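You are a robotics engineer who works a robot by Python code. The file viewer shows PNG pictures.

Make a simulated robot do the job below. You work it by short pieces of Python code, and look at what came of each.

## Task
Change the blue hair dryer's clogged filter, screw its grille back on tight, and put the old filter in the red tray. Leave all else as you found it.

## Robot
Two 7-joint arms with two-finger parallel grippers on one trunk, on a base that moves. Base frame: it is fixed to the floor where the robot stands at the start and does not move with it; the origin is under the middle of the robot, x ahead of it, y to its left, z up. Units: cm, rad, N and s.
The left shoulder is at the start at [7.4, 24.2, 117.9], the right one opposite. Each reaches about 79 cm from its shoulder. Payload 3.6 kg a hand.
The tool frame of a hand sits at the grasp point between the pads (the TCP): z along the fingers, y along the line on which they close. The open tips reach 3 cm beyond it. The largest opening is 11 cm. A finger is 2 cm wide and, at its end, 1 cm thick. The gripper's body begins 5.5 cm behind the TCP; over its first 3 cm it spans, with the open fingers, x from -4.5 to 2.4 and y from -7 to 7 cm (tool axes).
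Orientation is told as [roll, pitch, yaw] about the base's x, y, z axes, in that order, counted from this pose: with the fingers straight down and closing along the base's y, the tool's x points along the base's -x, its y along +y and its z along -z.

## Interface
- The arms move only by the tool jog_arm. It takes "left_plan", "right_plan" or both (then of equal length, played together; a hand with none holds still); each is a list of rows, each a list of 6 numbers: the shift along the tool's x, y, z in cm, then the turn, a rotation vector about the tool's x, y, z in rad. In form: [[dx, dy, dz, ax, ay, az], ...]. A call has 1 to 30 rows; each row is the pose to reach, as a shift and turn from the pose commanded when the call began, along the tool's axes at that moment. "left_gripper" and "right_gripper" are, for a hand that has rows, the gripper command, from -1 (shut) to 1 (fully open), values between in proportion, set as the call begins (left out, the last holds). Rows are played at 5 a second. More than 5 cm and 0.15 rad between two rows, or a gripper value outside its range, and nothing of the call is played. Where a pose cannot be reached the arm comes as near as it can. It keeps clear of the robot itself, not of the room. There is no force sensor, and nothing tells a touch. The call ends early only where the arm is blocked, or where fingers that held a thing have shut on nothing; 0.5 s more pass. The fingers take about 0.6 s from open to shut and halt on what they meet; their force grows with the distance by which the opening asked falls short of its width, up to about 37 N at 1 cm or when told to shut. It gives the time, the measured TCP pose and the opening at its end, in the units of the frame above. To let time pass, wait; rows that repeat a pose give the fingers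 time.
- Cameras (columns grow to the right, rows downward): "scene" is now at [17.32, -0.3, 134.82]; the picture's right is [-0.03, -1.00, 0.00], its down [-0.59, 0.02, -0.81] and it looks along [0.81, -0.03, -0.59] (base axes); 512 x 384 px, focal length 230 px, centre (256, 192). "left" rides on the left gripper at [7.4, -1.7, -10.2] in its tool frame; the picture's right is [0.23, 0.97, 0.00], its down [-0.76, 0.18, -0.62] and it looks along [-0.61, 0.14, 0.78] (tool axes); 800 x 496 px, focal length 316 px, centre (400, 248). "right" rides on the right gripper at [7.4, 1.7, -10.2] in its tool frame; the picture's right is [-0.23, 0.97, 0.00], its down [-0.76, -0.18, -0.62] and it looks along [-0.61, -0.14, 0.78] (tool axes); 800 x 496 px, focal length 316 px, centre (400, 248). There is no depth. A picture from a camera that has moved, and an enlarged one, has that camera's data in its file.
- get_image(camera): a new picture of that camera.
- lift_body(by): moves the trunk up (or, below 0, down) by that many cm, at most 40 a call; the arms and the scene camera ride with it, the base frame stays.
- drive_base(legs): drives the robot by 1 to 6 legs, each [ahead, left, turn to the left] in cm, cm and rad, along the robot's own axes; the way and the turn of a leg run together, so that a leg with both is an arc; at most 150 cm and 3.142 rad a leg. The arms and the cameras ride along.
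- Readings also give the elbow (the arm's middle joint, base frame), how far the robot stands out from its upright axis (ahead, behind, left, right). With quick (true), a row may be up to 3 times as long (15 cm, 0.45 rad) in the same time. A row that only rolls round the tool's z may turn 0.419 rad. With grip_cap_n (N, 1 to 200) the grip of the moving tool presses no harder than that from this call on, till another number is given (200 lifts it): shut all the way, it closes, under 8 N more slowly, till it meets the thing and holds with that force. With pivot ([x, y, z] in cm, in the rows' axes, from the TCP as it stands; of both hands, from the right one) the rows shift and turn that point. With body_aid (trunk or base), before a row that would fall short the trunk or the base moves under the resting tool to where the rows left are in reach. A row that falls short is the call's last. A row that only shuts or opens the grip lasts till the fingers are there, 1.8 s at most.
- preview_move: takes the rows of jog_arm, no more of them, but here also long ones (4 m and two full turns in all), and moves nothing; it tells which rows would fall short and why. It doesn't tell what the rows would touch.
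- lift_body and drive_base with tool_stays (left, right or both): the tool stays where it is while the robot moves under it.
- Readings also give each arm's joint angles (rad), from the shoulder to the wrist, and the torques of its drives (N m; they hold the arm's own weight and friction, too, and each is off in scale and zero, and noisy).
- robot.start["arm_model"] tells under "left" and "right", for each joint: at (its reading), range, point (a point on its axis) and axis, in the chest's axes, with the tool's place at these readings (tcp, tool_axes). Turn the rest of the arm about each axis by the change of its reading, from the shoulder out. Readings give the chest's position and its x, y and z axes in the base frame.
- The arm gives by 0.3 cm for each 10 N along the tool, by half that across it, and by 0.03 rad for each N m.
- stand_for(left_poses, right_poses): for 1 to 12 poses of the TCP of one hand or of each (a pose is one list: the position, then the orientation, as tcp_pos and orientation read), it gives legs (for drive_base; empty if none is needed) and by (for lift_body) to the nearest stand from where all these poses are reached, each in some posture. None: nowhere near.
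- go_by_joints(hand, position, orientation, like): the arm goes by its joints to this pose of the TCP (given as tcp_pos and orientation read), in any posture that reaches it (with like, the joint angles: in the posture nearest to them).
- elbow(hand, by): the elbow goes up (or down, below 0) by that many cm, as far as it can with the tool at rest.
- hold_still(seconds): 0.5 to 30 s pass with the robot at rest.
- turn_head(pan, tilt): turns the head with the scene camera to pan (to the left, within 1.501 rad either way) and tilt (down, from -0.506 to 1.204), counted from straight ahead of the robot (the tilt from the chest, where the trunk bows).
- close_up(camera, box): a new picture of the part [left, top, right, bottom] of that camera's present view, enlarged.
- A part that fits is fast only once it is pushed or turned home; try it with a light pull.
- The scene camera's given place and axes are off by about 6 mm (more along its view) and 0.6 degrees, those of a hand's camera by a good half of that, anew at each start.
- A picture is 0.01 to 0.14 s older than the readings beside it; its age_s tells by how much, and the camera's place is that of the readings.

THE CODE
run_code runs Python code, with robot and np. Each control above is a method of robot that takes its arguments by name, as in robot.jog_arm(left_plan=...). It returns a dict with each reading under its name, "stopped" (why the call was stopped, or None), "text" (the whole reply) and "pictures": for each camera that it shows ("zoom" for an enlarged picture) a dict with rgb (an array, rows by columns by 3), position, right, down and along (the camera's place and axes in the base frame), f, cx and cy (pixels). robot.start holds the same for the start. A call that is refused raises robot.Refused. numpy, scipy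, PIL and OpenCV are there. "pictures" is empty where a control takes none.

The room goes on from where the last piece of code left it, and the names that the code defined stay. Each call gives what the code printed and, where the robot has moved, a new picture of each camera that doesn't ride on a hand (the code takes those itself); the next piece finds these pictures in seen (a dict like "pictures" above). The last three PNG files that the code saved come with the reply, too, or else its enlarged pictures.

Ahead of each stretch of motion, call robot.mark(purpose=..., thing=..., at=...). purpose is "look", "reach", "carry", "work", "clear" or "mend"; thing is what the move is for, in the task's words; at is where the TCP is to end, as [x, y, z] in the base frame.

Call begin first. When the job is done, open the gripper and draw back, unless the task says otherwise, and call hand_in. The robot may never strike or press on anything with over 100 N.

Request:
begin()

```text
The code runs in /workdir/runs/start0.
time: 0.0
left_tcp_pos: [39.35, 12.28, 119.49]
left_orientation: [0.0, -0.001, -0.001]
left_grip_width: 10.99
left_joint angles: [2.445, 0.581, -1.754, 1.895, 2.847, -1.957, 1.908]
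left_joint torques: [11.99, 0.0, 6.09, -3.17, -0.04, 0.01, -0.19]
left_elbow: [28.56, 38.81, 135.75]
right_tcp_pos: [42.83, -20.72, 114.63]
right_orientation: [-0.002, 0.002, 0.0]
right_grip_width: 11.02
right_joint angles: [2.169, 0.829, -1.604, 1.941, -1.929, 2.154, -2.752]
right_joint torques: [11.39, -1.79, 6.89, -2.74, -0.07, -0.08, 0.07]
right_elbow: [28.4, -45.44, 128.1]
trunk travel left (down, up): [-29.6, 46.8]
robot x, y, heading: [0.17, -0.43, -0.002]
stands out: [48.3, 27.0, 45.3, 51.6]
chest position: [5.46, 0.0, 118.21]
chest axes: [[0.9884, 0.0, -0.152], [0.0, 1.0, 0.0], [0.152, 0.0, 0.9884]]
head pan, tilt: [-0.031, 0.63]
at 0 s; pictures: scene
```

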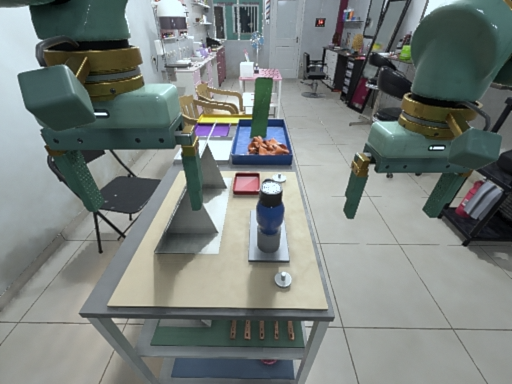

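```python
from PIL import Image
print(robot.start.keys())
print(robot.start['arm_model'])
def save(p,name,s=1):
    im=Image.fromarray(p['rgb'])
    if s!=1: im=im.resize((int(im.width*s),int(im.height*s)),Image.LANCZOS)
    im.save(name)
r=robot.close_up(camera='scene',box=[200,150,350,300]); z=r['pictures']['zoom']; save(z,'a.png'); print({k:v for k,v in z.items() if k!='rgb'}, z['rgb'].shape)
r=robot.get_image(camera='left'); save(r['pictures']['left'],'b.png')
r=robot.get_image(camera='right'); save(r['pictures']['right'],'c.png')
print(r['text'])
```

```text
dict_keys(['stopped', 'text', 'time', 'left_tcp_pos', 'left_orientation', 'left_grip_width', 'left_joint angles', 'left_joint torques', 'left_elbow', 'right_tcp_pos', 'right_orientation', 'right_grip_width', 'right_joint angles', 'right_joint torques', 'right_elbow', 'trunk travel left (down, up)', 'robot x, y, heading', 'stands out', 'chest position', 'chest axes', 'head pan, tilt', 'pictures', 'arm_model'])
{'left': {'at': [2.4459, 0.58085, -1.75388, 1.89543, 2.84698, -1.95721, 1.90834], 'range': [[-1.15192, 2.96706], [-0.40143, 2.56563], [-2.56563, 2.56563], [0.03491, 2.51327], [-2.86234, 2.86234], [-2.86234, 2.86234], [-3.00197, 3.00197]], 'point': [[1.93, 17.37, 0.02], [1.93, 24.18, 0.02], [6.95, 29.31, 6.03], [20.06, 38.9, 20.92], [24.65, 30.86, 23.68], [30.32, 12.18, 25.2], [31.16, 12.18, 19.76]], 'axis': [[0.0, -1.0, 0.0], [-0.768, 0.0, 0.6405], [-0.5354, -0.5488, -0.642], [0.6911, 0.1522, -0.7065], [-0.2893, 0.9541, -0.0775], [-0.8839, 0.2862, 0.3699], [-0.1523, 0.0001, 0.9883]], 'slides': [False, False, False, False, False, False, False], 'tcp': [33.21, 12.17, 6.42], 'tool_axes': [[-0.9883, -0.0008, -0.1522], [-0.0008, 1.0, -0.0002], [0.1523, -0.0001, -0.9883]]}, 'right': {'at': [2.16927, 0.82921, -1.60448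, 1.94116, -1.92876, 2.15461, -2.75169], 'range': [[-1.15192, 2.96706], [-0.40143, 2.56563], [-2.56563, 2.56563], [0.03491, 2.51327], [-2.86234, 2.86234], [-2.86234, 2.86234], [-3.00197, 3.00197]], 'point': [[1.93, -17.36, 0.02], [1.93, -24.17, 0.02], [7.16, -31.07, 3.59], [21.17, -45.2, 13.03], [26.88, -38.24, 16.54], [34.39, -20.69, 20.92], [35.22, -20.69, 15.48]], 'axis': [[0.0, -1.0, 0.0], [0.5638, 0.0, -0.8259], [0.5579, -0.7374, 0.3809], [-0.543, 0.0228, 0.8395], [0.3832, 0.8962, 0.2235], [-0.2496, 0.8007, -0.5446], [0.1517, -0.0003, -0.9884]], 'slides': [False, False, False, False, False, False, False], 'tcp': [37.27, -20.69, 2.14], 'tool_axes': [[-0.9884, -0.0003, -0.1517], [-0.0003, 1.0, -0.0004], [0.1517, -0.0003, -0.9884]]}}
{'position': array([ 17.32,  -0.3 , 134.82]), 'right': array([-0.0313, -0.9995,  0.    ]), 'down': array([-0.5888,  0.0185, -0.808 ]), 'along': array([ 0.8076, -0.0253, -0.5891]), 'f': 587.6, 'cx': 207.4, 'cy': 107.5, 'age_s': 0.03} (384, 512, 3)
taken
at 0 s; pictures: a.png, b.png, c.png
```

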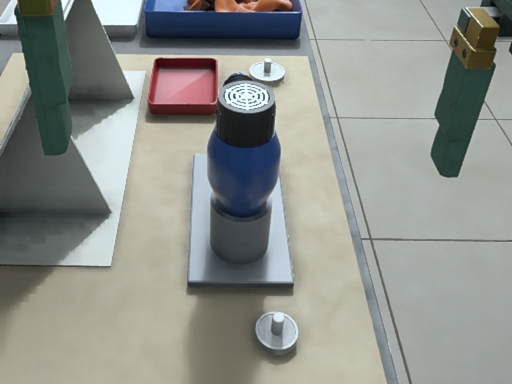

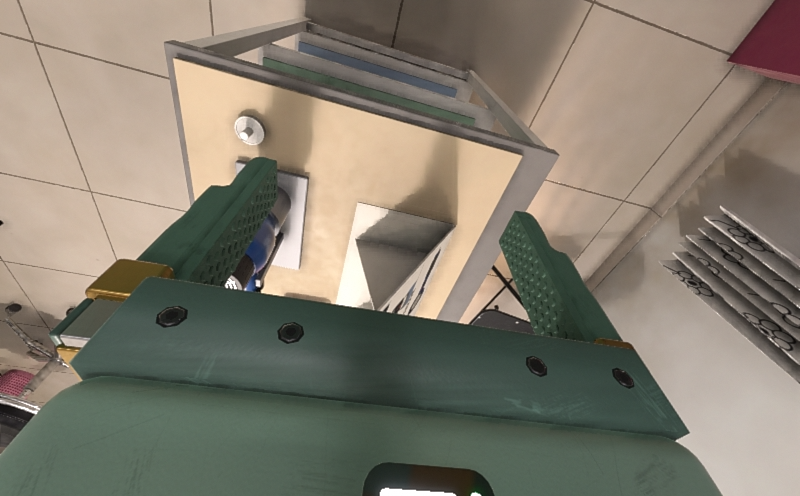

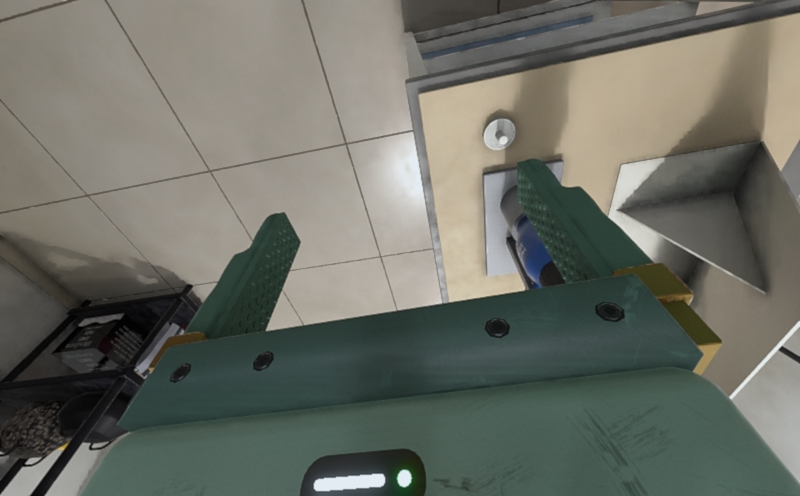

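```python
Z={}
def zoom(cam,box,name,s=1):
    r=robot.close_up(camera=cam,box=box); z=r['pictures']['zoom']; save(z,name,s); return z
Z['dry']=zoom('scene',[235,165,315,225],'a.png',2)
Z['near']=zoom('scene',[243,245,323,305],'b.png',2)
Z['sign']=zoom('scene',[130,130,290,270],'c.png',2)
for k,z in Z.items(): print(k,{k:v for k,v in z.items() if k!='rgb'}, z['rgb'].shape)
```

```text
dry {'position': array([ 17.32,  -0.3 , 134.82]), 'right': array([-0.0313, -0.9995,  0.    ]), 'down': array([-0.5888,  0.0185, -0.808 ]), 'along': array([ 0.8076, -0.0253, -0.5891]), 'f': 1469.1, 'cx': 134.4, 'cy': 172.8, 'age_s': 0.03} (384, 512, 3)
near {'position': array([ 17.32,  -0.3 , 134.82]), 'right': array([-0.0313, -0.9995,  0.    ]), 'down': array([-0.5888,  0.0185, -0.808 ]), 'along': array([ 0.8076, -0.0253, -0.5891]), 'f': 1469.1, 'cx': 83.2, 'cy': -339.2, 'age_s': 0.03} (384, 512, 3)
sign {'position': array([ 17.32,  -0.3 , 134.82]), 'right': array([-0.0313, -0.9995,  0.    ]), 'down': array([-0.5888,  0.0185, -0.808 ]), 'along': array([ 0.8076, -0.0253, -0.5891]), 'f': 629.6, 'cx': 382.2, 'cy': 170.1, 'age_s': 0.03} (384, 512, 3)
at 0 s; pictures: a.png, b.png, c.png
```

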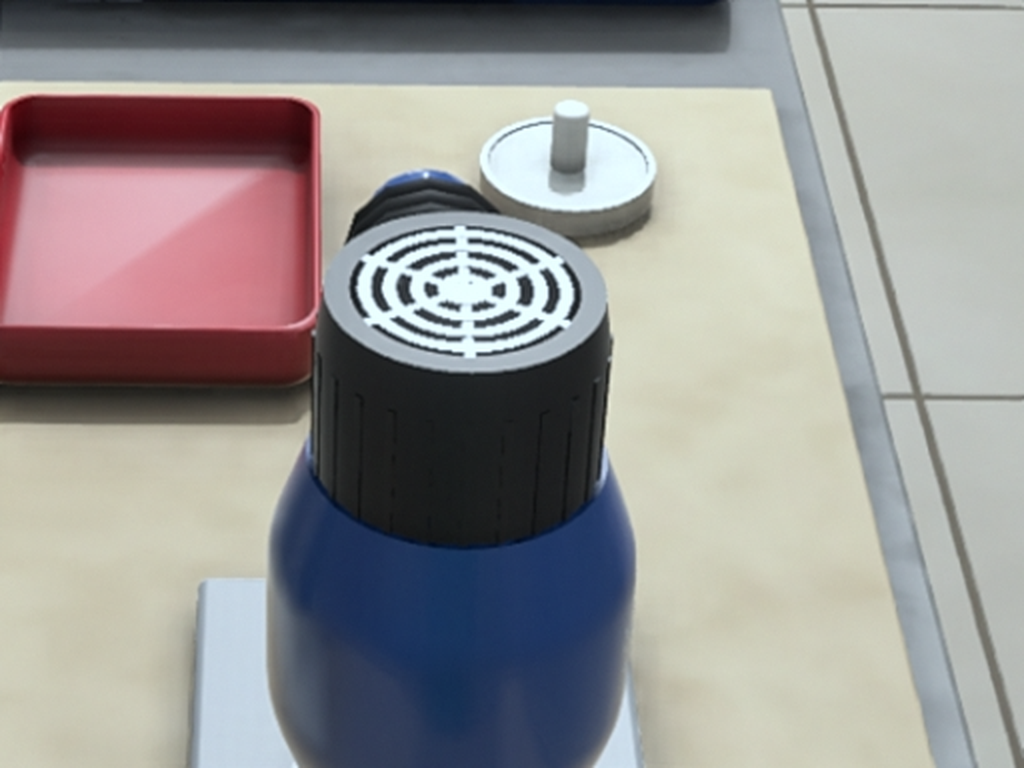

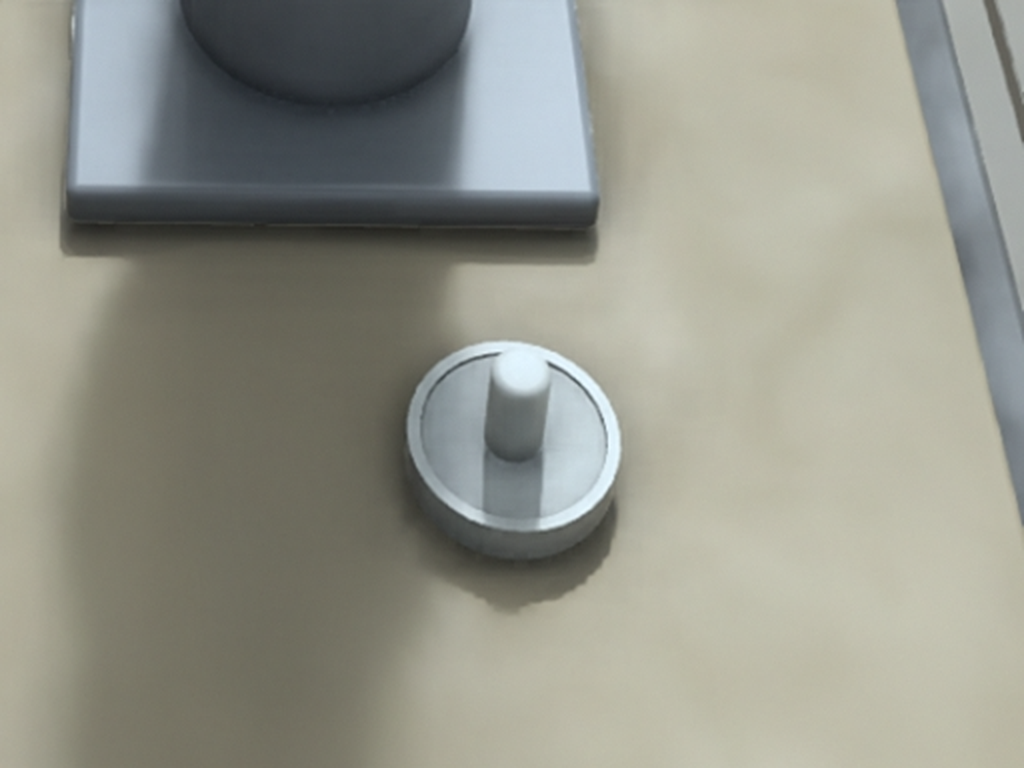

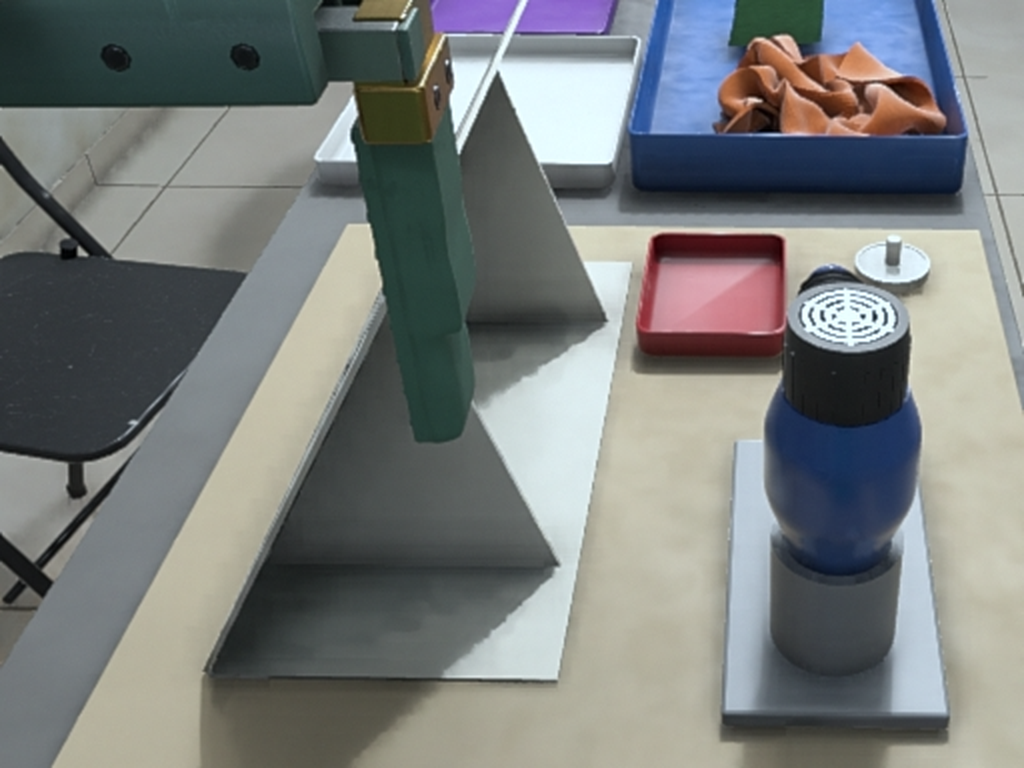

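```python
Z['Lsign']=zoom('left',[330,195,480,325],'a.png',1.5)
Z['Ldry']=zoom('left',[170,100,370,310],'b.png',1.5)
Z['Rdry']=zoom('right',[430,100,630,300],'c.png',1.5)
for k in ['Lsign','Ldry','Rdry']: z=Z[k]; print(k,{k:v for k,v in z.items() if k!='rgb'}, z['rgb'].shape)
```

```text
Lsign {'position': array([ 31.95,  10.39, 129.55]), 'right': array([-2.283e-01,  9.736e-01, -6.000e-04]), 'down': array([0.762 , 0.179 , 0.6223]), 'along': array([ 0.606 ,  0.1417, -0.7828]), 'f': 1205.1, 'cx': 380.9, 'cy': 202.2, 'age_s': 0.04} (496, 800, 3)
Ldry {'position': array([ 31.95,  10.39, 129.55]), 'right': array([-2.283e-01,  9.736e-01, -6.000e-04]), 'down': array([0.762 , 0.179 , 0.6223]), 'along': array([ 0.606 ,  0.1417, -0.7828]), 'f': 746.0, 'cx': 707.0, 'cy': 349.6, 'age_s': 0.04} (496, 800, 3)
Rdry {'position': array([ 35.36, -19.01, 124.84]), 'right': array([ 2.270e-01,  9.739e-01, -8.000e-04]), 'down': array([ 0.7625, -0.1772,  0.6223]), 'along': array([ 0.6059, -0.1419, -0.7828]), 'f': 783.3, 'cx': 77.6, 'cy': 367.0, 'age_s': 0.04} (496, 800, 3)
at 0 s; pictures: a.png, b.png, c.png
```

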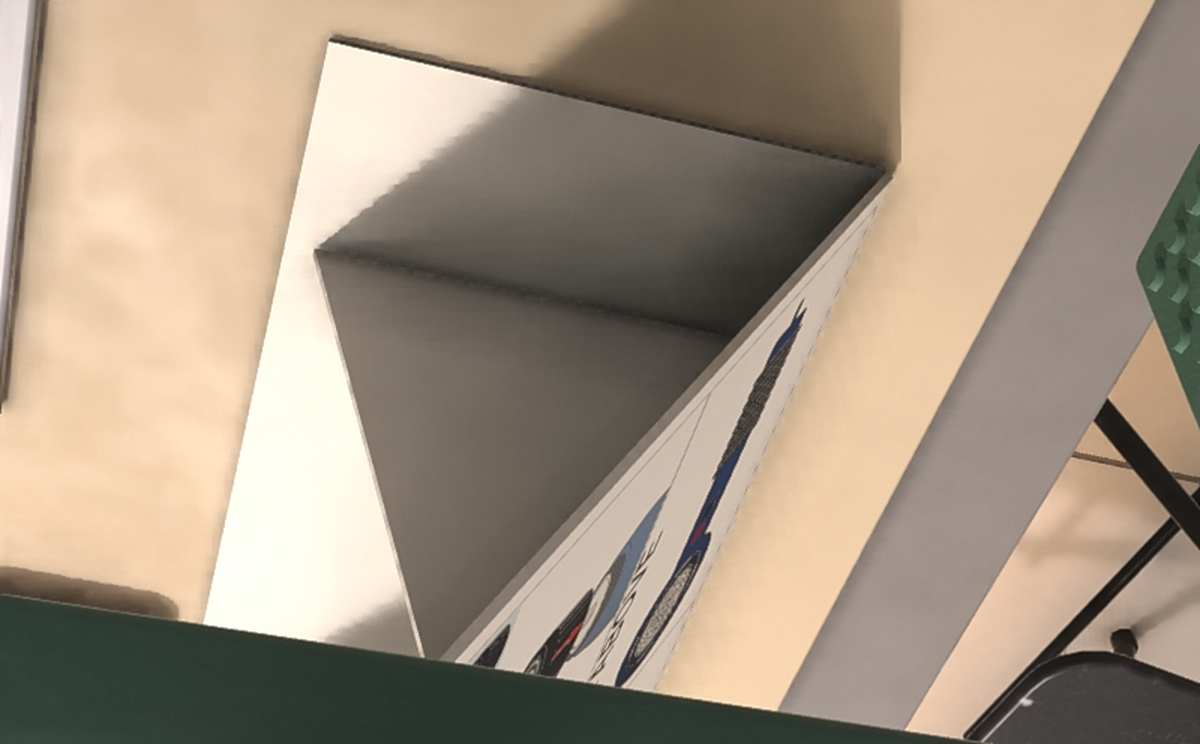

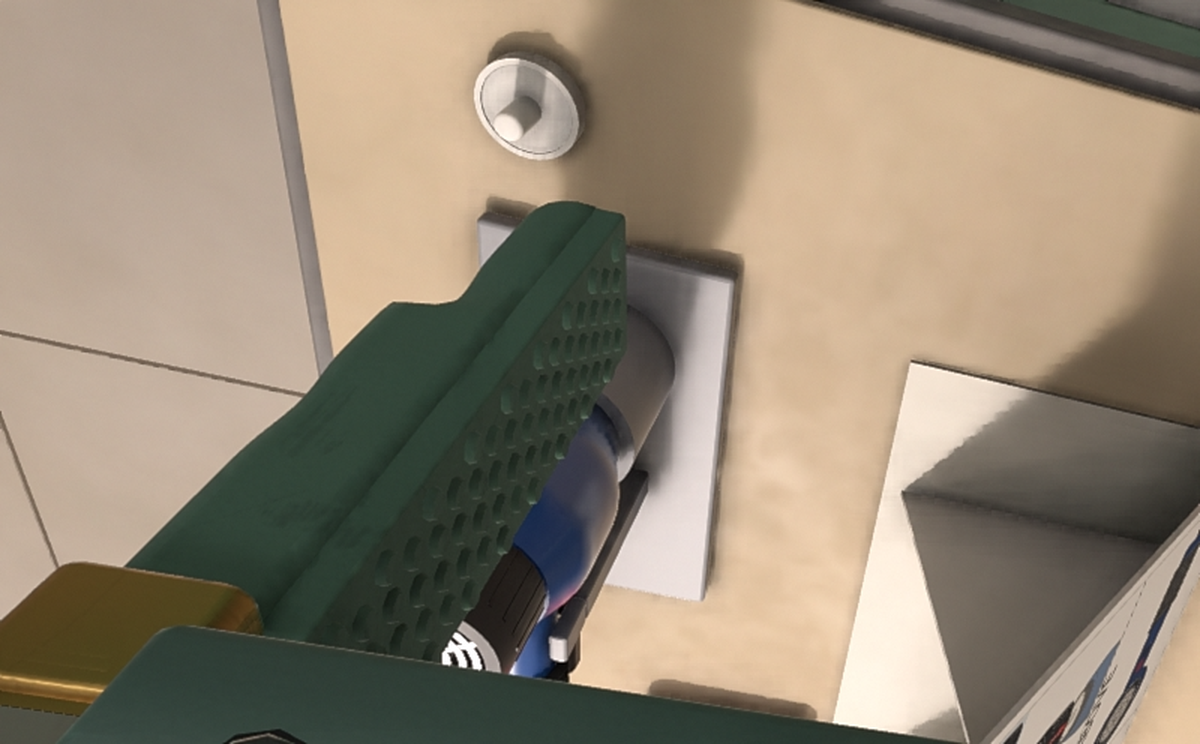

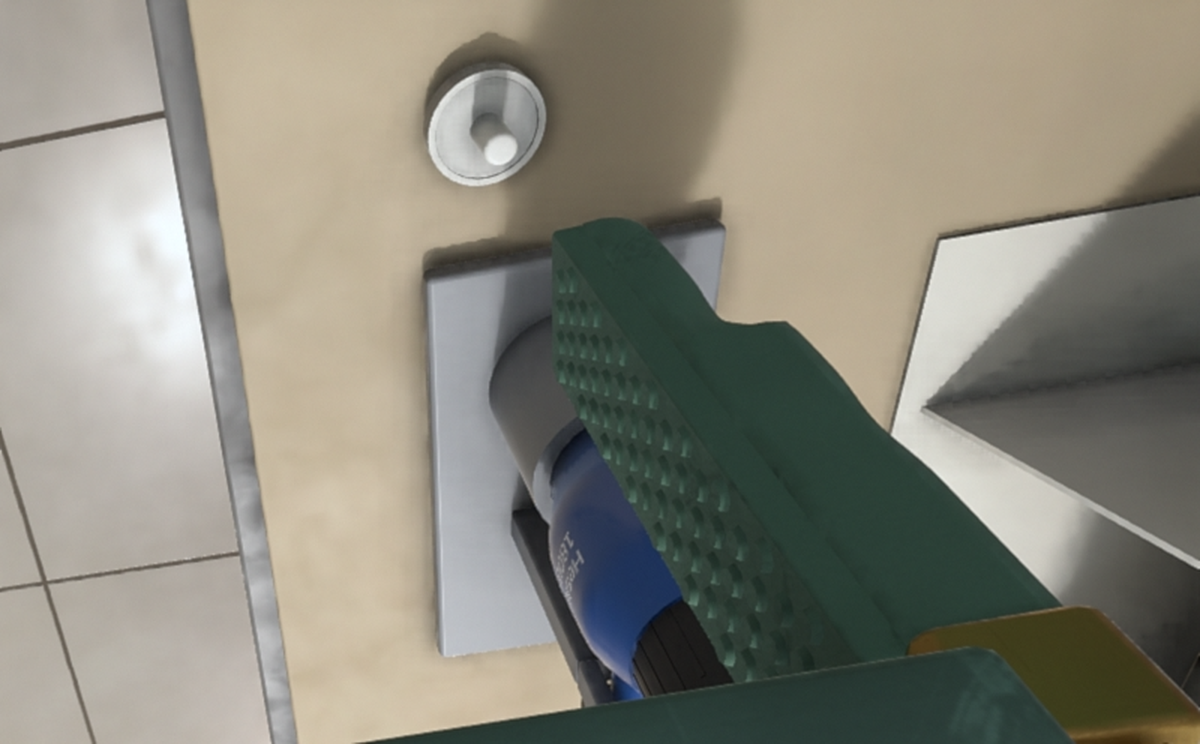

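```python
def ray(p,u,v,s=1):
    u=u/s; v=v/s
    d=np.array(p['along'])+np.array(p['right'])*(u-p['cx'])/p['f']+np.array(p['down'])*(v-p['cy'])/p['f']
    return np.array(p['position'],float), d/np.linalg.norm(d)
def tri(*rays):
    A=np.zeros((3,3));b=np.zeros(3)
    for o,d in rays:
        M=np.eye(3)-np.outer(d,d);A+=M;b+=M@o
    x=np.linalg.solve(A,b)
    return x.round(2),[round(float(np.linalg.norm(np.cross(x-o,d))),2) for o,d in rays]
def onz(r,z):
    o,d=r; return (o+d*(z-o[2])/d[2]).round(2)
def proj(p,X,s=1):
    d=np.array(X)-p['position']; w=d@p['along']
    return np.array([(p['cx']+p['f']*(d@p['right'])/w)*s,(p['cy']+p['f']*(d@p['down'])/w)*s])
a=ray(Z['near'],521,370,2);b=ray(Z['Ldry'],508,125,1.5);c=ray(Z['Rdry'],500,149,1.5)
print('stem',tri(a,b,c),tri(b,c),tri(a,b),tri(a,c))
# card base corner near right
a=ray(Z['sign'],558,680,2);b=ray(Z['Ldry'],912,362,1.5);c=ray(Z['Rdry'],939,238,1.5)
print('card corner',tri(a,b,c),tri(b,c))
# plate top near-left corner
a=ray(Z['near'],68,188,2);b=ray(Z['Ldry'],735,279,1.5);c=ray(Z['Rdry'],725,228,1.5)
print('plate nl',tri(a,b,c),tri(b,c))
a=ray(Z['near'],597,194,2);b=ray(Z['Ldry'],479,220,1.5);c=ray(Z['Rdry'],427,279,1.5)
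print('plate nr',tri(a,b,c),tri(b,c))
a=ray(Z['dry'],465,289,2);b=ray(Z['Ldry'],455,662,1.5)
print('grille',tri(a,b))
```

```text
stem (array([53.36, -8.78, 81.67]), [0.07, 0.12, 0.17]) (array([53.35, -8.79, 81.76]), [0.14, 0.14]) (array([53.12, -8.71, 81.92]), [0.01, 0.01]) (array([53.57, -8.74, 81.4 ]), [0.1, 0.1])
card corner (array([62.72,  9.62, 78.64]), [0.11, 0.1, 0.04]) (array([62.71,  9.6 , 78.57]), [0.05, 0.05])
plate nl (array([59.67,  0.55, 79.51]), [0.1, 0.19, 0.11]) (array([59.66,  0.52, 79.44]), [0.14, 0.14])
plate nr (array([ 59.25, -11.37,  79.48]), [0.03, 0.08, 0.07]) (array([ 59.26, -11.35,  79.46]), [0.07, 0.07])
grille (array([69.13, -6.06, 98.07]), [0.33, 0.33])
at 0 s; pictures: none, as the robot has not moved
```

```python
zt=78.5
for nm,k,pts,z in [('near rim','near',[(407,432),(621,442),(514,341),(514,531)],79.3),('far rim','dry',[(480,163),(656,168),(568,117),(568,212)],79.3),
  ('cup','near',[(182,5),(470,10),(325,105)],79.5),('tray top','dry',[(0,328),(320,328),(320,98),(5,96)],80.5),('tray bottom','dry',[(0,384),(310,384)],78.5),
  ('card base','sign',[(208,675),(558,680),(631,263)],78.6),('mat','sign',[(345,225),(980,231)],78.5)]:
    P=[onz(ray(Z[k],u,v,2),z) for u,v in pts]; print(nm,P,np.linalg.norm(P[0]-P[1]))
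for z in [98,99,100,101,102]:
    P=[onz(ray(Z['dry'],u,v,2),z) for u,v in [(323,288),(608,295),(465,211),(468,373),(465,289)]]; print(z,P,np.linalg.norm(P[0]-P[1]),np.linalg.norm(P[2]-P[3]))
Z['tray']=zoom('scene',[215,160,295,220],'a.png',2)
Z['R2']=zoom('right',[600,120,800,400],'b.png',1.5)
```

```text
near rim [array([53.48, -6.52, 79.3 ]), array([ 53.1, -11. ,  79.3]), array([55.61, -9.06, 79.3 ]), array([51.15, -8.49, 79.3 ])] 4.496087187766714
far rim [array([104.06, -10.43,  79.3 ]), array([103.55, -16.55,  79.3 ]), array([107.02, -13.86,  79.3 ]), array([100.87, -13.16,  79.3 ])] 6.141213235184072
cup [array([65.05, -2.17, 79.5 ]), array([64.68, -9.13, 79.5 ]), array([61.94, -5.41, 79.5 ])] 6.969827831446054
tray top [array([93.  ,  5.84, 80.5 ]), array([92.68, -4.28, 80.5 ]), array([106.64,  -4.92,  80.5 ]), array([107.12,   6.26,  80.5 ])] 10.125058024525094
tray bottom [array([92.72,  5.93, 78.5 ]), array([92.41, -3.97, 78.5 ])] 9.904852346198807
card base [array([63.82, 29.16, 78.6 ]), array([62.86,  9.7 , 78.6 ]), array([105.58,   7.98,  78.6 ])] 19.483664952980487
mat [array([112.64,  33.14,  78.5 ]), array([109.91, -21.79,  78.5 ])] 54.99779813774366
98 [array([69.9 , -3.13, 98.  ]), array([69.44, -9.33, 98.  ]), array([72.84, -6.5 , 98.  ]), array([66.69, -6.03, 98.  ]), array([69.76, -6.23, 98.  ])] 6.217041096856286 6.167933203269963
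99 [array([68.47, -3.06, 99.  ]), array([68.02, -9.08, 99.  ]), array([71.33, -6.33, 99.  ]), array([65.35, -5.88, 99.  ]), array([68.34, -6.07, 99.  ])] 6.036795507551998 5.996907536389072
100 [array([ 67.04,  -2.98, 100.  ]), array([ 66.6 ,  -8.84, 100.  ]), array([ 69.82,  -6.16, 100.  ]), array([ 64.01,  -5.72, 100.  ]), array([ 66.91,  -5.91, 100.  ])] 5.876495554324873 5.826637109002059
101 [array([ 65.61,  -2.9 , 101.  ]), array([ 65.19,  -8.59, 101.  ]), array([ 68.32,  -5.99, 101.  ]), array([ 62.67,  -5.57, 101.  ]), array([ 65.49,  -5.75, 101.  ])] 5.7054798220658 5.665589113234377
102 [array([ 64.18,  -2.82, 102.  ]), array([ 63.77,  -8.35, 102.  ]), array([ 66.81,  -5.82, 102.  ]), array([ 61.33,  -5.41, 102.  ]), array([ 64.06,  -5.59, 102.  ])] 5.545178085508165 5.495316187445455
at 0 s; pictures: a.png, b.png
```

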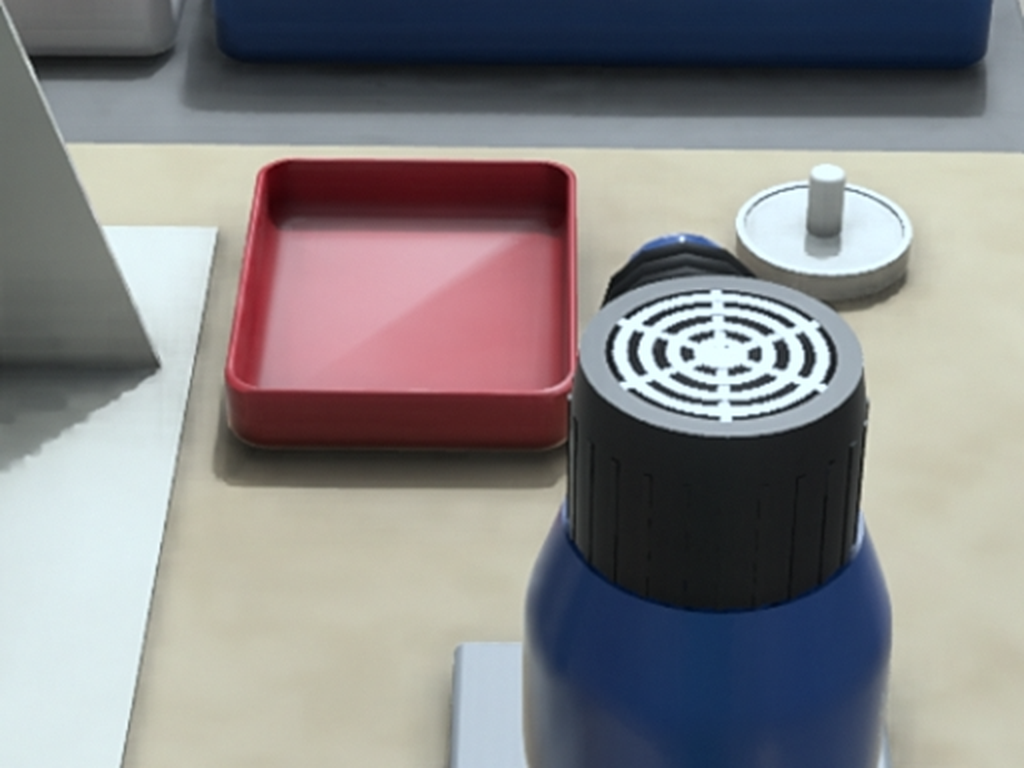

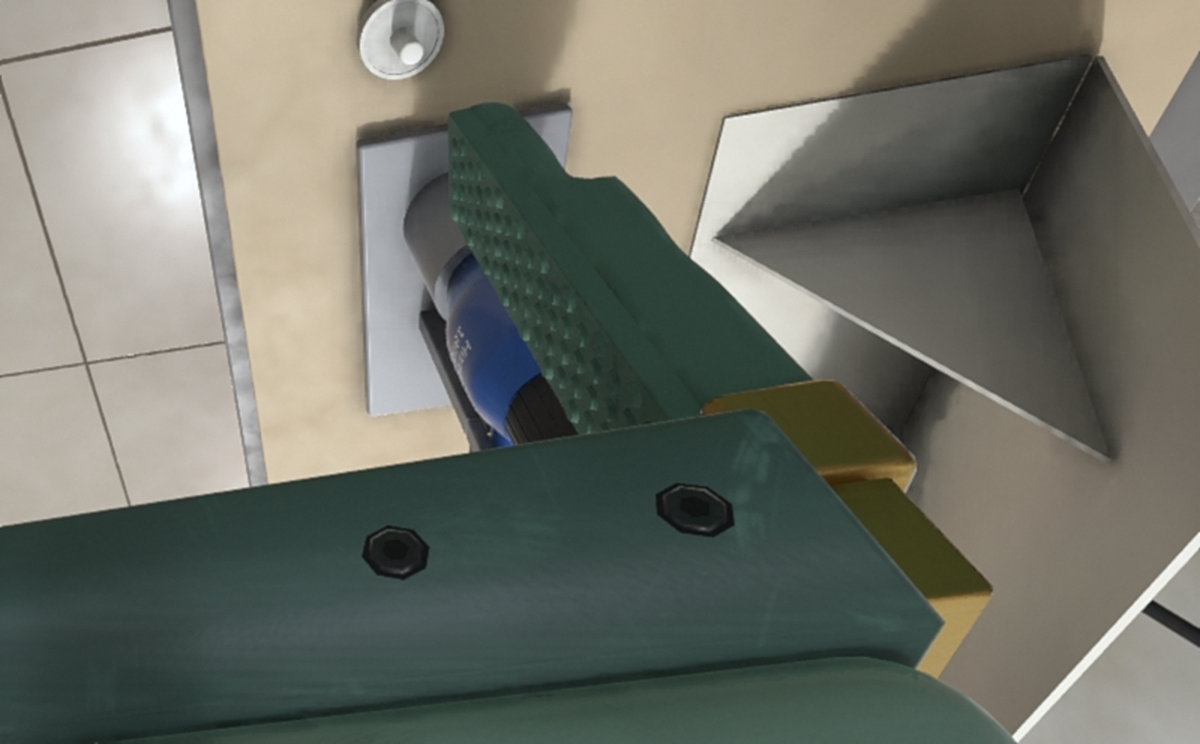

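```python
S=robot.start['pictures']['scene']
print('rack',[onz(ray(S,u,v),0) for u,v in [(465,245),(441,218),(511,243)]])
print('table',[onz(ray(S,u,v),78.2) for u,v in [(80,313),(334,317),(283,115)]])
print('wall',[onz(ray(S,u,v),0) for u,v in [(0,315),(80,235)]],'chair',[onz(ray(S,u,v),0) for u,v in [(100,252)]])
# card
r=ray(Z['R2'],1110,461,1.5); 
b=onz(ray(Z['R2'],718,237,1.5),78.6); print('tri base',b)
o,d=r; print('apex',o+d*(b[0]+0.4-o[0])/d[0])
import math
h=math.pi/2
print(robot.stand_for(right_poses=[[65.3,-5.7,99,0,0,0],[99.8,0.8,82,0,0,0],[53.3,-8.8,82,0,0,0]]))
print(robot.stand_for(right_poses=[[65.3,-5.7,99,0,0,h],[99.8,0.8,82,0,0,h],[53.3,-8.8,82,0,0,h]],left_poses=[[65.3,-5.7,99,0,0,h]]))
```

```text
rack [array([ 129.1 , -162.16,    0.  ]), array([ 159.08, -164.49,    0.  ]), array([ 129.92, -198.8 ,    0.  ])]
table [array([46.39, 41.59, 78.2 ]), array([ 43.52, -19.83,  78.2 ]), array([195.63, -26.85,  78.2 ])]
wall [array([ 86.82, 144.73,   0.  ]), array([148.64, 135.28,   0.  ])] chair [array([131.02, 110.7 ,   0.  ])]
tri base [71.36 10.78 78.6 ]
apex [71.76       16.74363806 99.0332909 ]
{'stopped': None, 'text': 'legs: [[52.5, -52.5, 0.0], [0.0, 0.0, 1.571]]\nby: -10.0', 'legs': [[52.5, -52.5, 0.0], [0.0, 0.0, 1.571]], 'by': -10.0, 'pictures': {}}
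{'stopped': None, 'text': 'legs: [[60.0, -52.5, 0.0], [0.0, 0.0, 1.571]]\nby: 0.0', 'legs': [[60.0, -52.5, 0.0], [0.0, 0.0, 1.571]], 'by': 0.0, 'pictures': {}}
at 0 s; pictures: scene
```

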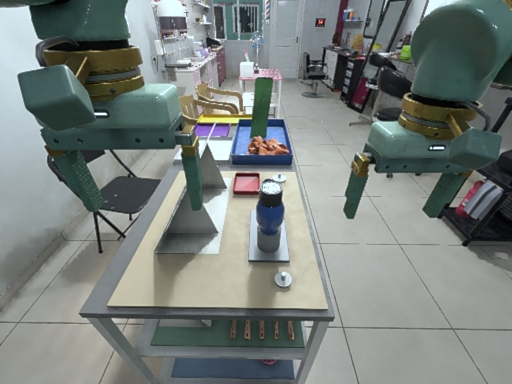

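```python
from scipy.spatial.transform import Rotation as Rot, Slerp
R0=np.diag([-1.,1,-1])
def RM(o): return Rot.from_euler('xyz',o).as_matrix()@R0
def EU(R): return Rot.from_matrix(R@R0).as_euler('xyz')
st=dict(robot.start)
def upd(r):
    for k,v in r.items():
        if k not in('pictures',): st[k]=v
    return r
def pose(h): return np.array(st[h+'_tcp_pos'],float),RM(st[h+'_orientation'])
CAM={'left':([7.4,-1.7,-10.2],[0.23,0.97,0],[-0.76,0.18,-0.62],[-0.61,0.14,0.78]),'right':([7.4,1.7,-10.2],[-0.23,0.97,0],[-0.76,-0.18,-0.62],[-0.61,-0.14,0.78])}
def vcam(h,p,R):
    c,r,d,a=[np.array(x) for x in CAM[h]]
    return dict(position=np.array(p)+R@c,right=R@r,down=R@d,along=R@a,f=316,cx=400,cy=248)
def rows_to(h,wps,ds=4.0,da=0.13,n=None,start=None):
    """wps: list of (pos,R). returns rows along a smooth path"""
    p0,Ra=start if start is not None else pose(h)
    P=[p0]+[np.array(w[0],float) for w in wps]; Rs=[Ra]+[w[1] for w in wps]
    L=[max(np.linalg.norm(P[i+1]-P[i])/ds,Rot.from_matrix(Rs[i].T@Rs[i+1]).magnitude()/da,1e-3) for i in range(len(wps))]
    T=np.r_[0,np.cumsum(L)]
    if n is None: n=int(np.ceil(T[-1]))
    ts=np.linspace(0,T[-1],n+1)[1:]; ts[-1]=T[-1]
    sl=Slerp(T,Rot.from_matrix(np.array(Rs))); P=np.array(P)
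    rows=[]
    for t in ts:
        p=np.array([np.interp(t,T,P[:,i]) for i in range(3)]); R=sl(t).as_matrix()
        rows.append([float(x) for x in np.r_[Ra.T@(p-p0),Rot.from_matrix(Ra.T@R).as_rotvec()]])
    return rows
def show(hs=('left','right')):
    print('t',st['time'],'stopped',st['stopped'])
    for h in hs: print(h,st[h+'_tcp_pos'],st[h+'_orientation'],'w',st[h+'_grip_width'],'\n  q',st[h+'_joint angles'],'\n  tq',st[h+'_joint torques'],'elbow',st[h+'_elbow'])
card=[[63.8,29.2,78.6],[106.5,27.4,78.6],[106,12,104],[63,14,104]]
for p,o in [([52,38,122],[0,-0.5,-0.6]),([50,32,122],[0,-0.55,-0.45]),([56,38,122],[0,-0.45,-0.6])]:
    c=vcam('left',p,RM(o)); print(c['position'],[proj(c,x).round() for x in card])
    print(robot.preview_move(left_plan=rows_to('left',[(p,RM(o))]))['text'])
```

```text
[ 41.64427962  43.02496135 127.40359315] [array([409.,  -5.]), array([463., 180.]), array([395., 277.]), array([270., 159.])]
every row is in reach
[ 38.7792722   35.53227841 126.82786463] [array([445., -27.]), array([458., 170.]), array([386., 262.]), array([294., 136.])]
every row is in reach
[ 45.87891795  42.86443663 127.96581549] [array([394., -17.]), array([456., 184.]), array([385., 284.]), array([243., 148.])]
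every row is in reach
at 0 s; pictures: scene
```

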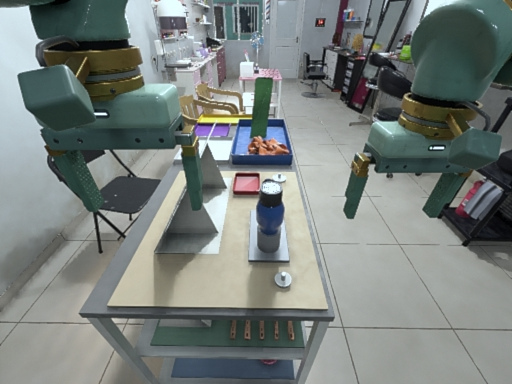

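```python
def move(h,wps,grip=None,ds=4.0,da=0.13,n=None,**kw):
    rows=rows_to(h,wps,ds,da,n)
    a={h+'_plan':rows}
    if grip is not None: a[h+'_gripper']=grip
    r=upd(robot.jog_arm(**a,**kw)); 
    if r['stopped']: print('STOPPED',r['text'])
    return r
p=[53,37,121]
robot.mark(purpose='look',thing="the hair dryer's instruction card",at=p)
r=move('left',[(p,RM([0,-0.44,-0.6]))]); show(['left']); print(r['pictures'].keys())
L1=robot.get_image(camera='left')['pictures']['left']; save(L1,'a.png')
Z['card']=zoom('left',[250,0,500,310],'b.png',1.5)
Image.open('b.png').rotate(180).save('b.png')
```

```text
t 2.8 stopped None
left [52.91, 36.81, 121.12] [-0.002, -0.443, -0.597] w 10.99 
  q [2.068, 1.11, -1.379, 1.552, 2.438, -1.998, 0.572] 
  tq [12.24, -3.47, 6.86, -0.72, -0.02, 0.23, -0.23] elbow [22.69, 50.87, 123.99]
dict_keys([])
at 3 s; pictures: scene, a.png, b.png
```

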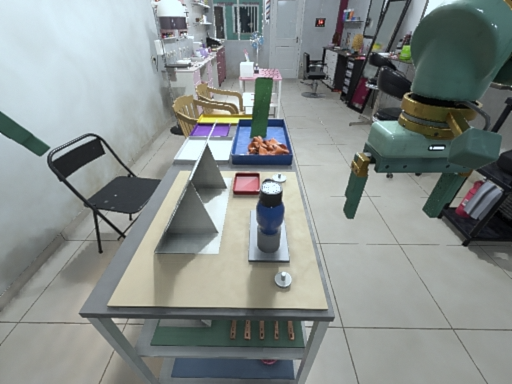

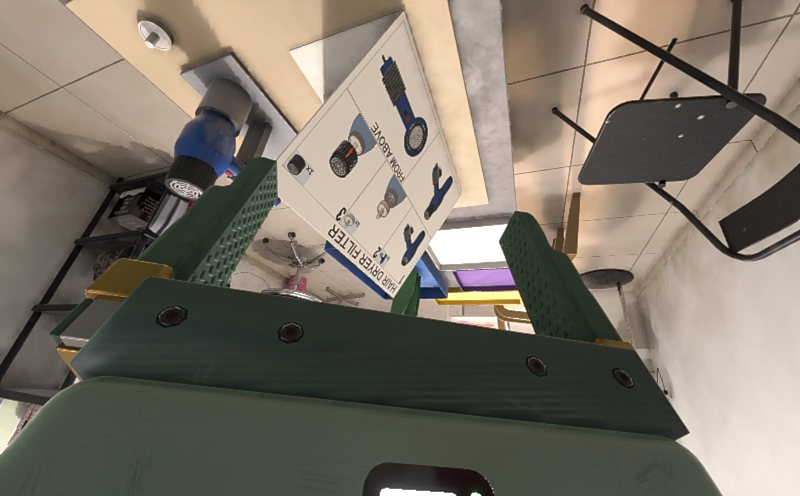

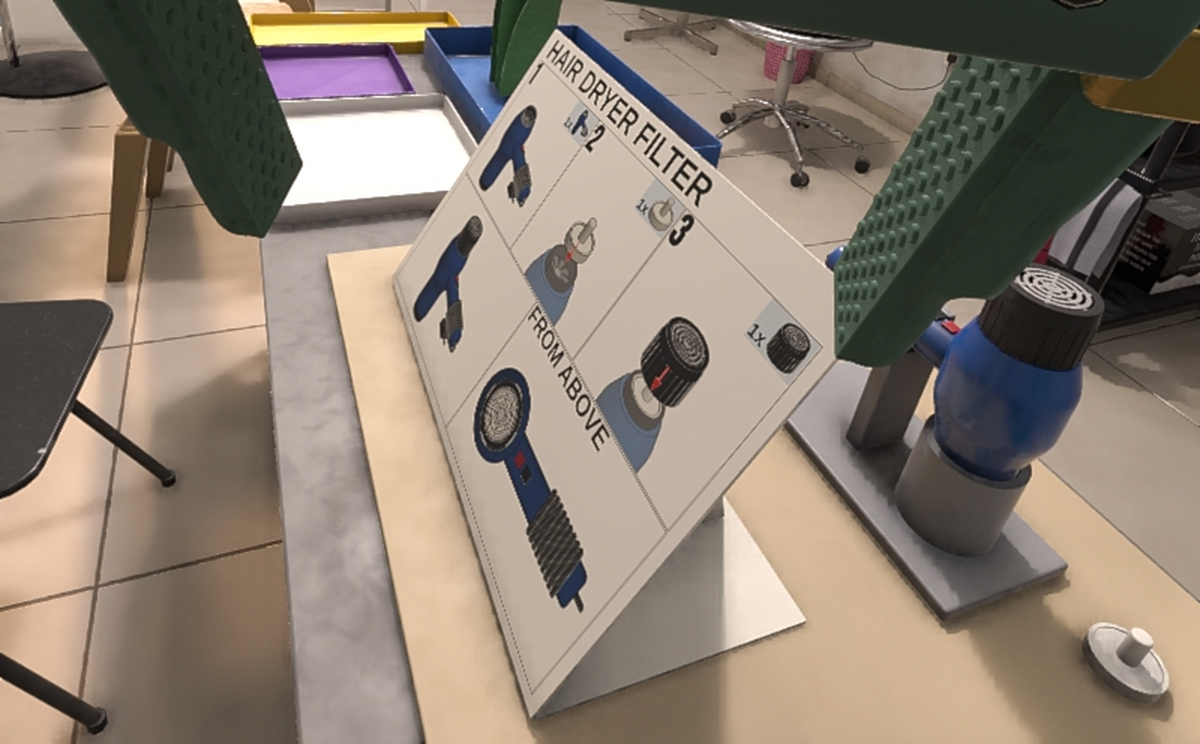

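```python
import cv2
cor=np.array([[557,30],[833,275],[533,719],[392,278]],float) # in rotated b
# mosaic of zooms
big=np.zeros((310*5,200*5,3),np.uint8)
for y0 in (0,100,200):
  for x0 in (265,345):
    z=robot.close_up(camera='left',box=[x0,y0,x0+120,y0+100])['pictures']['zoom']
    k=z['f']/316
    M=np.array([[5/k,0,(400-z['cx']/k-265)*5],[0,5/k,(248-z['cy']/k)*5]])
    w=cv2.warpAffine(z['rgb'],M,(1000,1550)); m=cv2.warpAffine(np.ones(z['rgb'].shape[:2],np.float32),M,(1000,1550))>0.99
    big[m]=w[m]
src=np.array([[389,292],[277,161],[403,11],[461,193]],np.float32); src=(src-[265,0])*5
src[1]=(np.array([262,178])-[265,0])*5
H=cv2.getPerspectiveTransform(src.astype(np.float32),np.array([[30,30],[1290,30],[1290,920],[30,920]],np.float32))
Image.fromarray(cv2.warpPerspective(big,H,(1320,950),flags=cv2.INTER_CUBIC)).save('a.png')
Z['Ldry2']=zoom('left',[120,10,300,215],'b.png',2)
print({k:v for k,v in Z['Ldry2'].items() if k!='rgb'})
```

```text
{'position': array([ 42.89,  41.61, 126.93]), 'right': array([ 0.3793,  0.92  , -0.0988]), 'down': array([ 0.4483, -0.0893,  0.8893]), 'along': array([ 0.8094, -0.3816, -0.4464]), 'f': 764.2, 'cx': 859.7, 'cy': 575.8, 'age_s': 0.034}
at 3 s; pictures: a.png, b.png
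```

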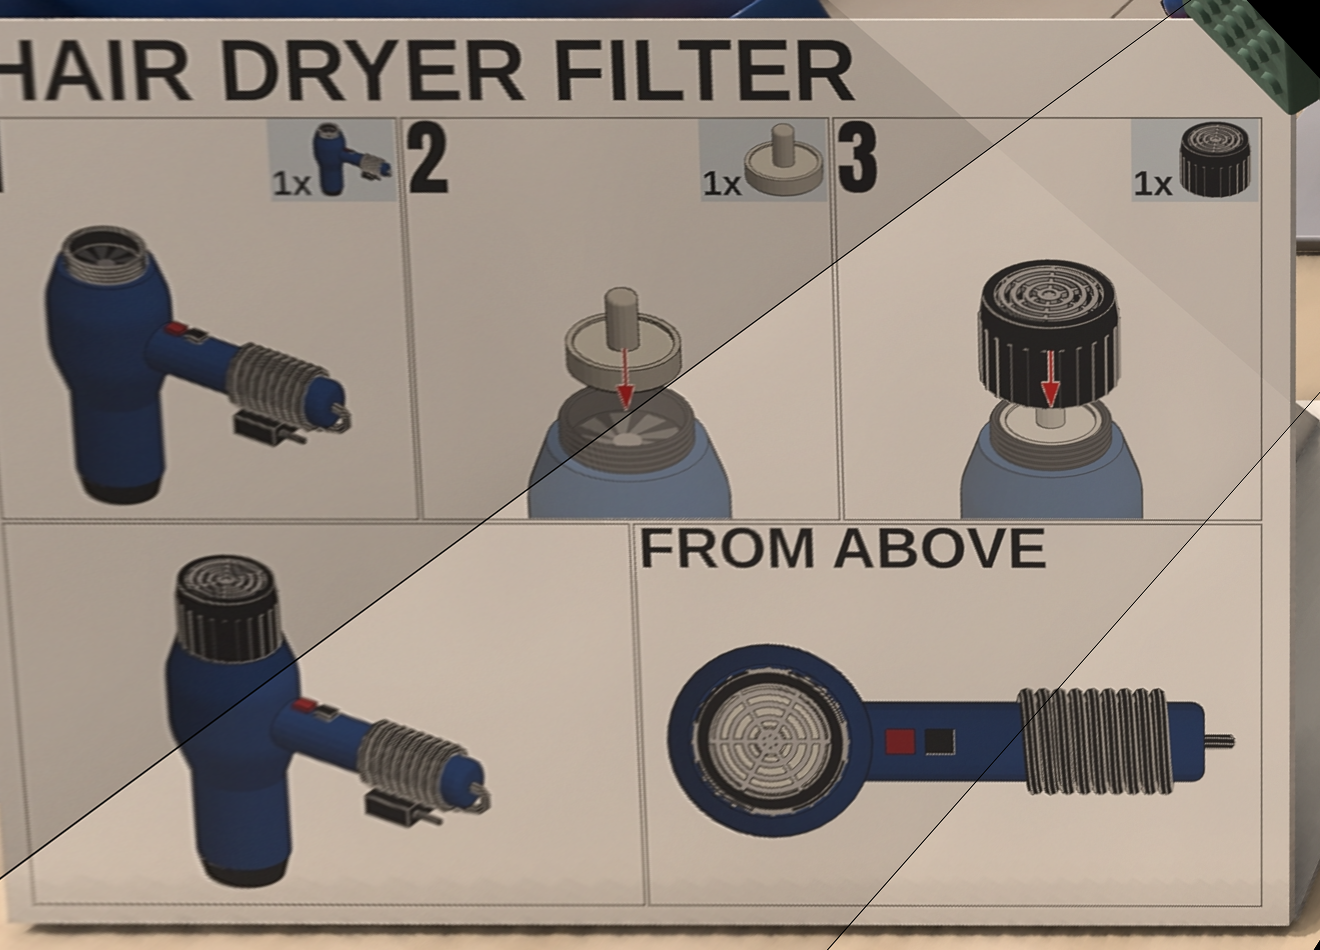

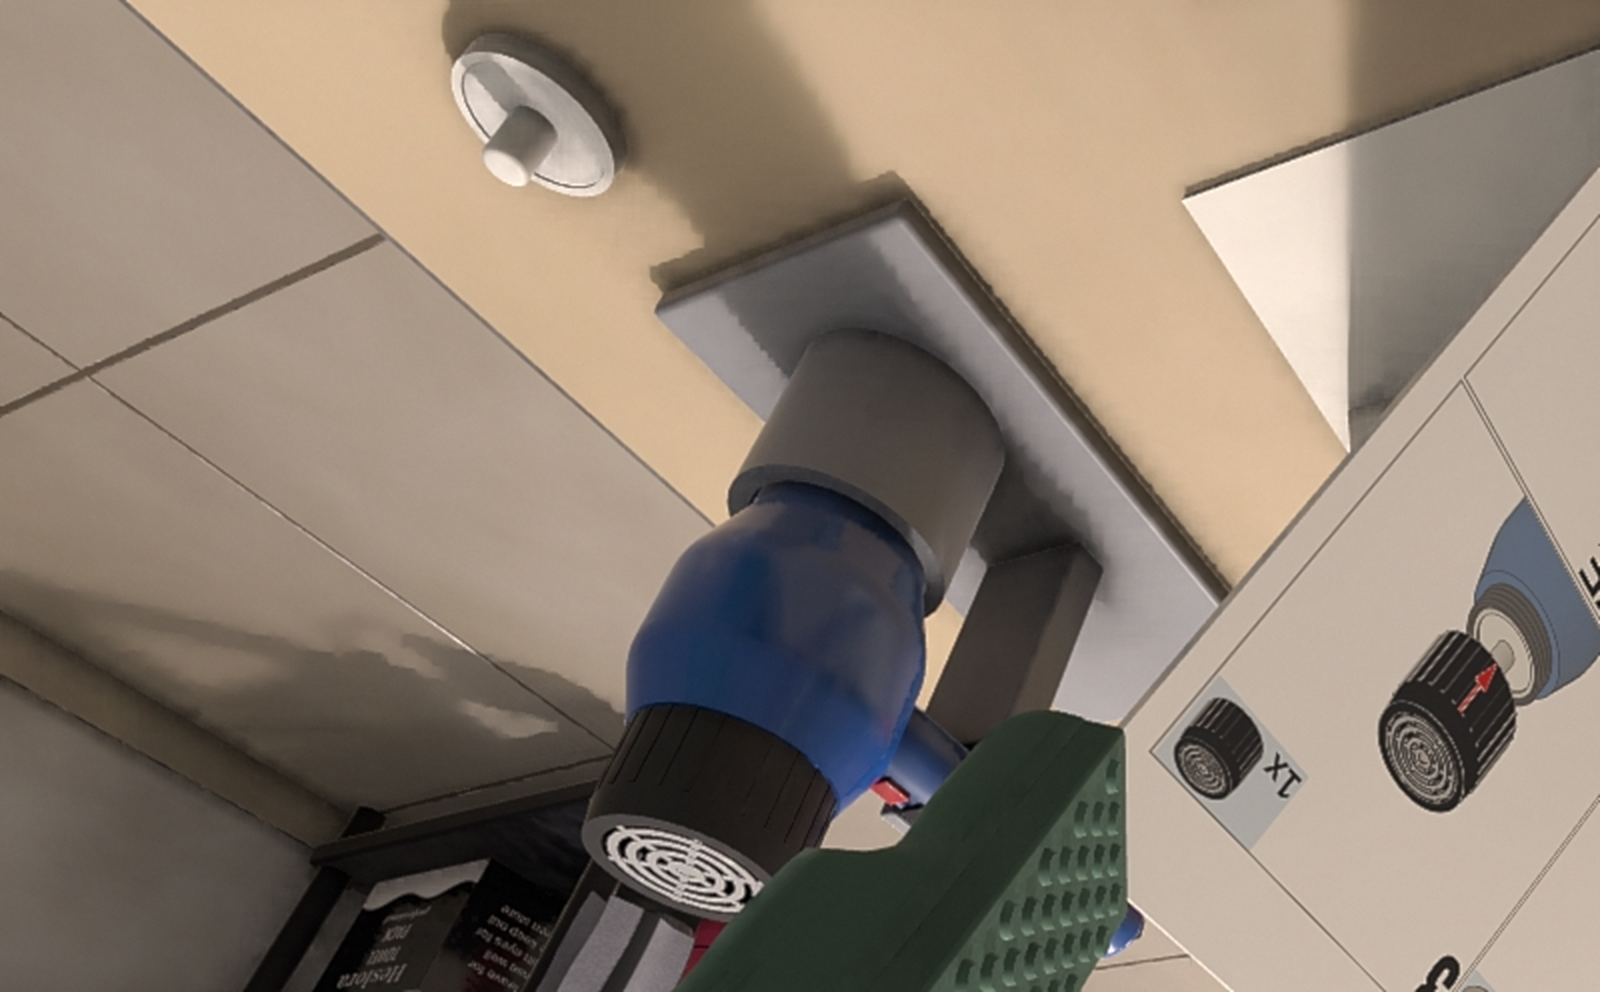

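```python
print('grille top',tri(ray(Z['dry'],465,289,2),ray(Z['Ldry2'],684,869,2)))
print('stem',tri(ray(Z['near'],521,370,2),ray(Z['Ldry2'],505,168,2),ray(Z['Rdry'],500,149,1.5)))
S2=seen['scene']
print('card top near',tri(ray(L1,277,161),ray(S2,187,187)),'far',tri(ray(L1,392,297),ray(S2,215,122)))
AM=robot.start['arm_model']
def fk(h,q,full=False):
    m=AM[h]; R=np.eye(3); t=np.zeros(3); pts=[]
    for i in range(7):
        a=np.array(m['axis'][i]); a=a/np.linalg.norm(a); p=np.array(m['point'][i])
        pts.append(R@p+t)
        Ri=Rot.from_rotvec(a*(q[i]-m['at'][i])).as_matrix()
        t=t+R@(p-Ri@p); R=R@Ri
    P=R@np.array(m['tcp'])+t; Rt=R@np.array(m['tool_axes']).T
    return (P,Rt,pts) if full else (P,Rt)
C=np.array(st['chest position']); CA=np.array(st['chest axes']).T
P,Rt=fk('left',st['left_joint angles']); print(C+CA@P,EU(CA@Rt),st['left_tcp_pos'],st['left_orientation'],st['stands out'],C)
```

```text
grille top (array([ 65.42,  -5.73, 100.95]), [0.08, 0.08])
stem (array([53.34, -8.79, 81.9 ]), [0.19, 0.1, 0.1])
card top near (array([ 63.05,  15.  , 102.95]), [0.32, 0.32]) far (array([103.29,  12.48, 105.41]), [0.25, 0.25])
[ 52.69980796  36.80804226 121.06266767] [-0.00143394 -0.44169758 -0.59945352] [52.91, 36.81, 121.12] [-0.002, -0.443, -0.597] [58.3, 27.0, 57.4, 51.5] [5.4500e+00 1.0000e-02 1.1821e+02]
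at 3 s; pictures: none, as the robot has not moved
```

```python
robot.mark(purpose='look',thing='the floor right of the table',at=st['right_tcp_pos'])
r=upd(robot.turn_head(pan=-1.35,tilt=0.9)); print(r['pictures'].keys())
S3=robot.get_image(camera='scene')['pictures']['scene']
im=S3['rgb'].copy()
for x,y in [(-30,-30),(-30,-60),(0,-90),(30,-100),(60,-100),(90,-100),(100,-60),(62,-56),(20,-50)]:
    u=proj(S3,[x,y,0]); cv2.circle(im,(int(u[0]),int(u[1])),3,(255,0,0),-1); print(x,y,u.round())
Image.fromarray(im).resize((1024,768)).save('a.png')
```

```text
dict_keys([])
-30 -30 [346. 340.]
-30 -60 [345. 279.]
0 -90 [297. 224.]
30 -100 [257. 204.]
60 -100 [216. 197.]
90 -100 [178. 190.]
100 -60 [137. 234.]
62 -56 [190. 252.]
20 -50 [255. 277.]
at 5 s; pictures: scene, a.png
```

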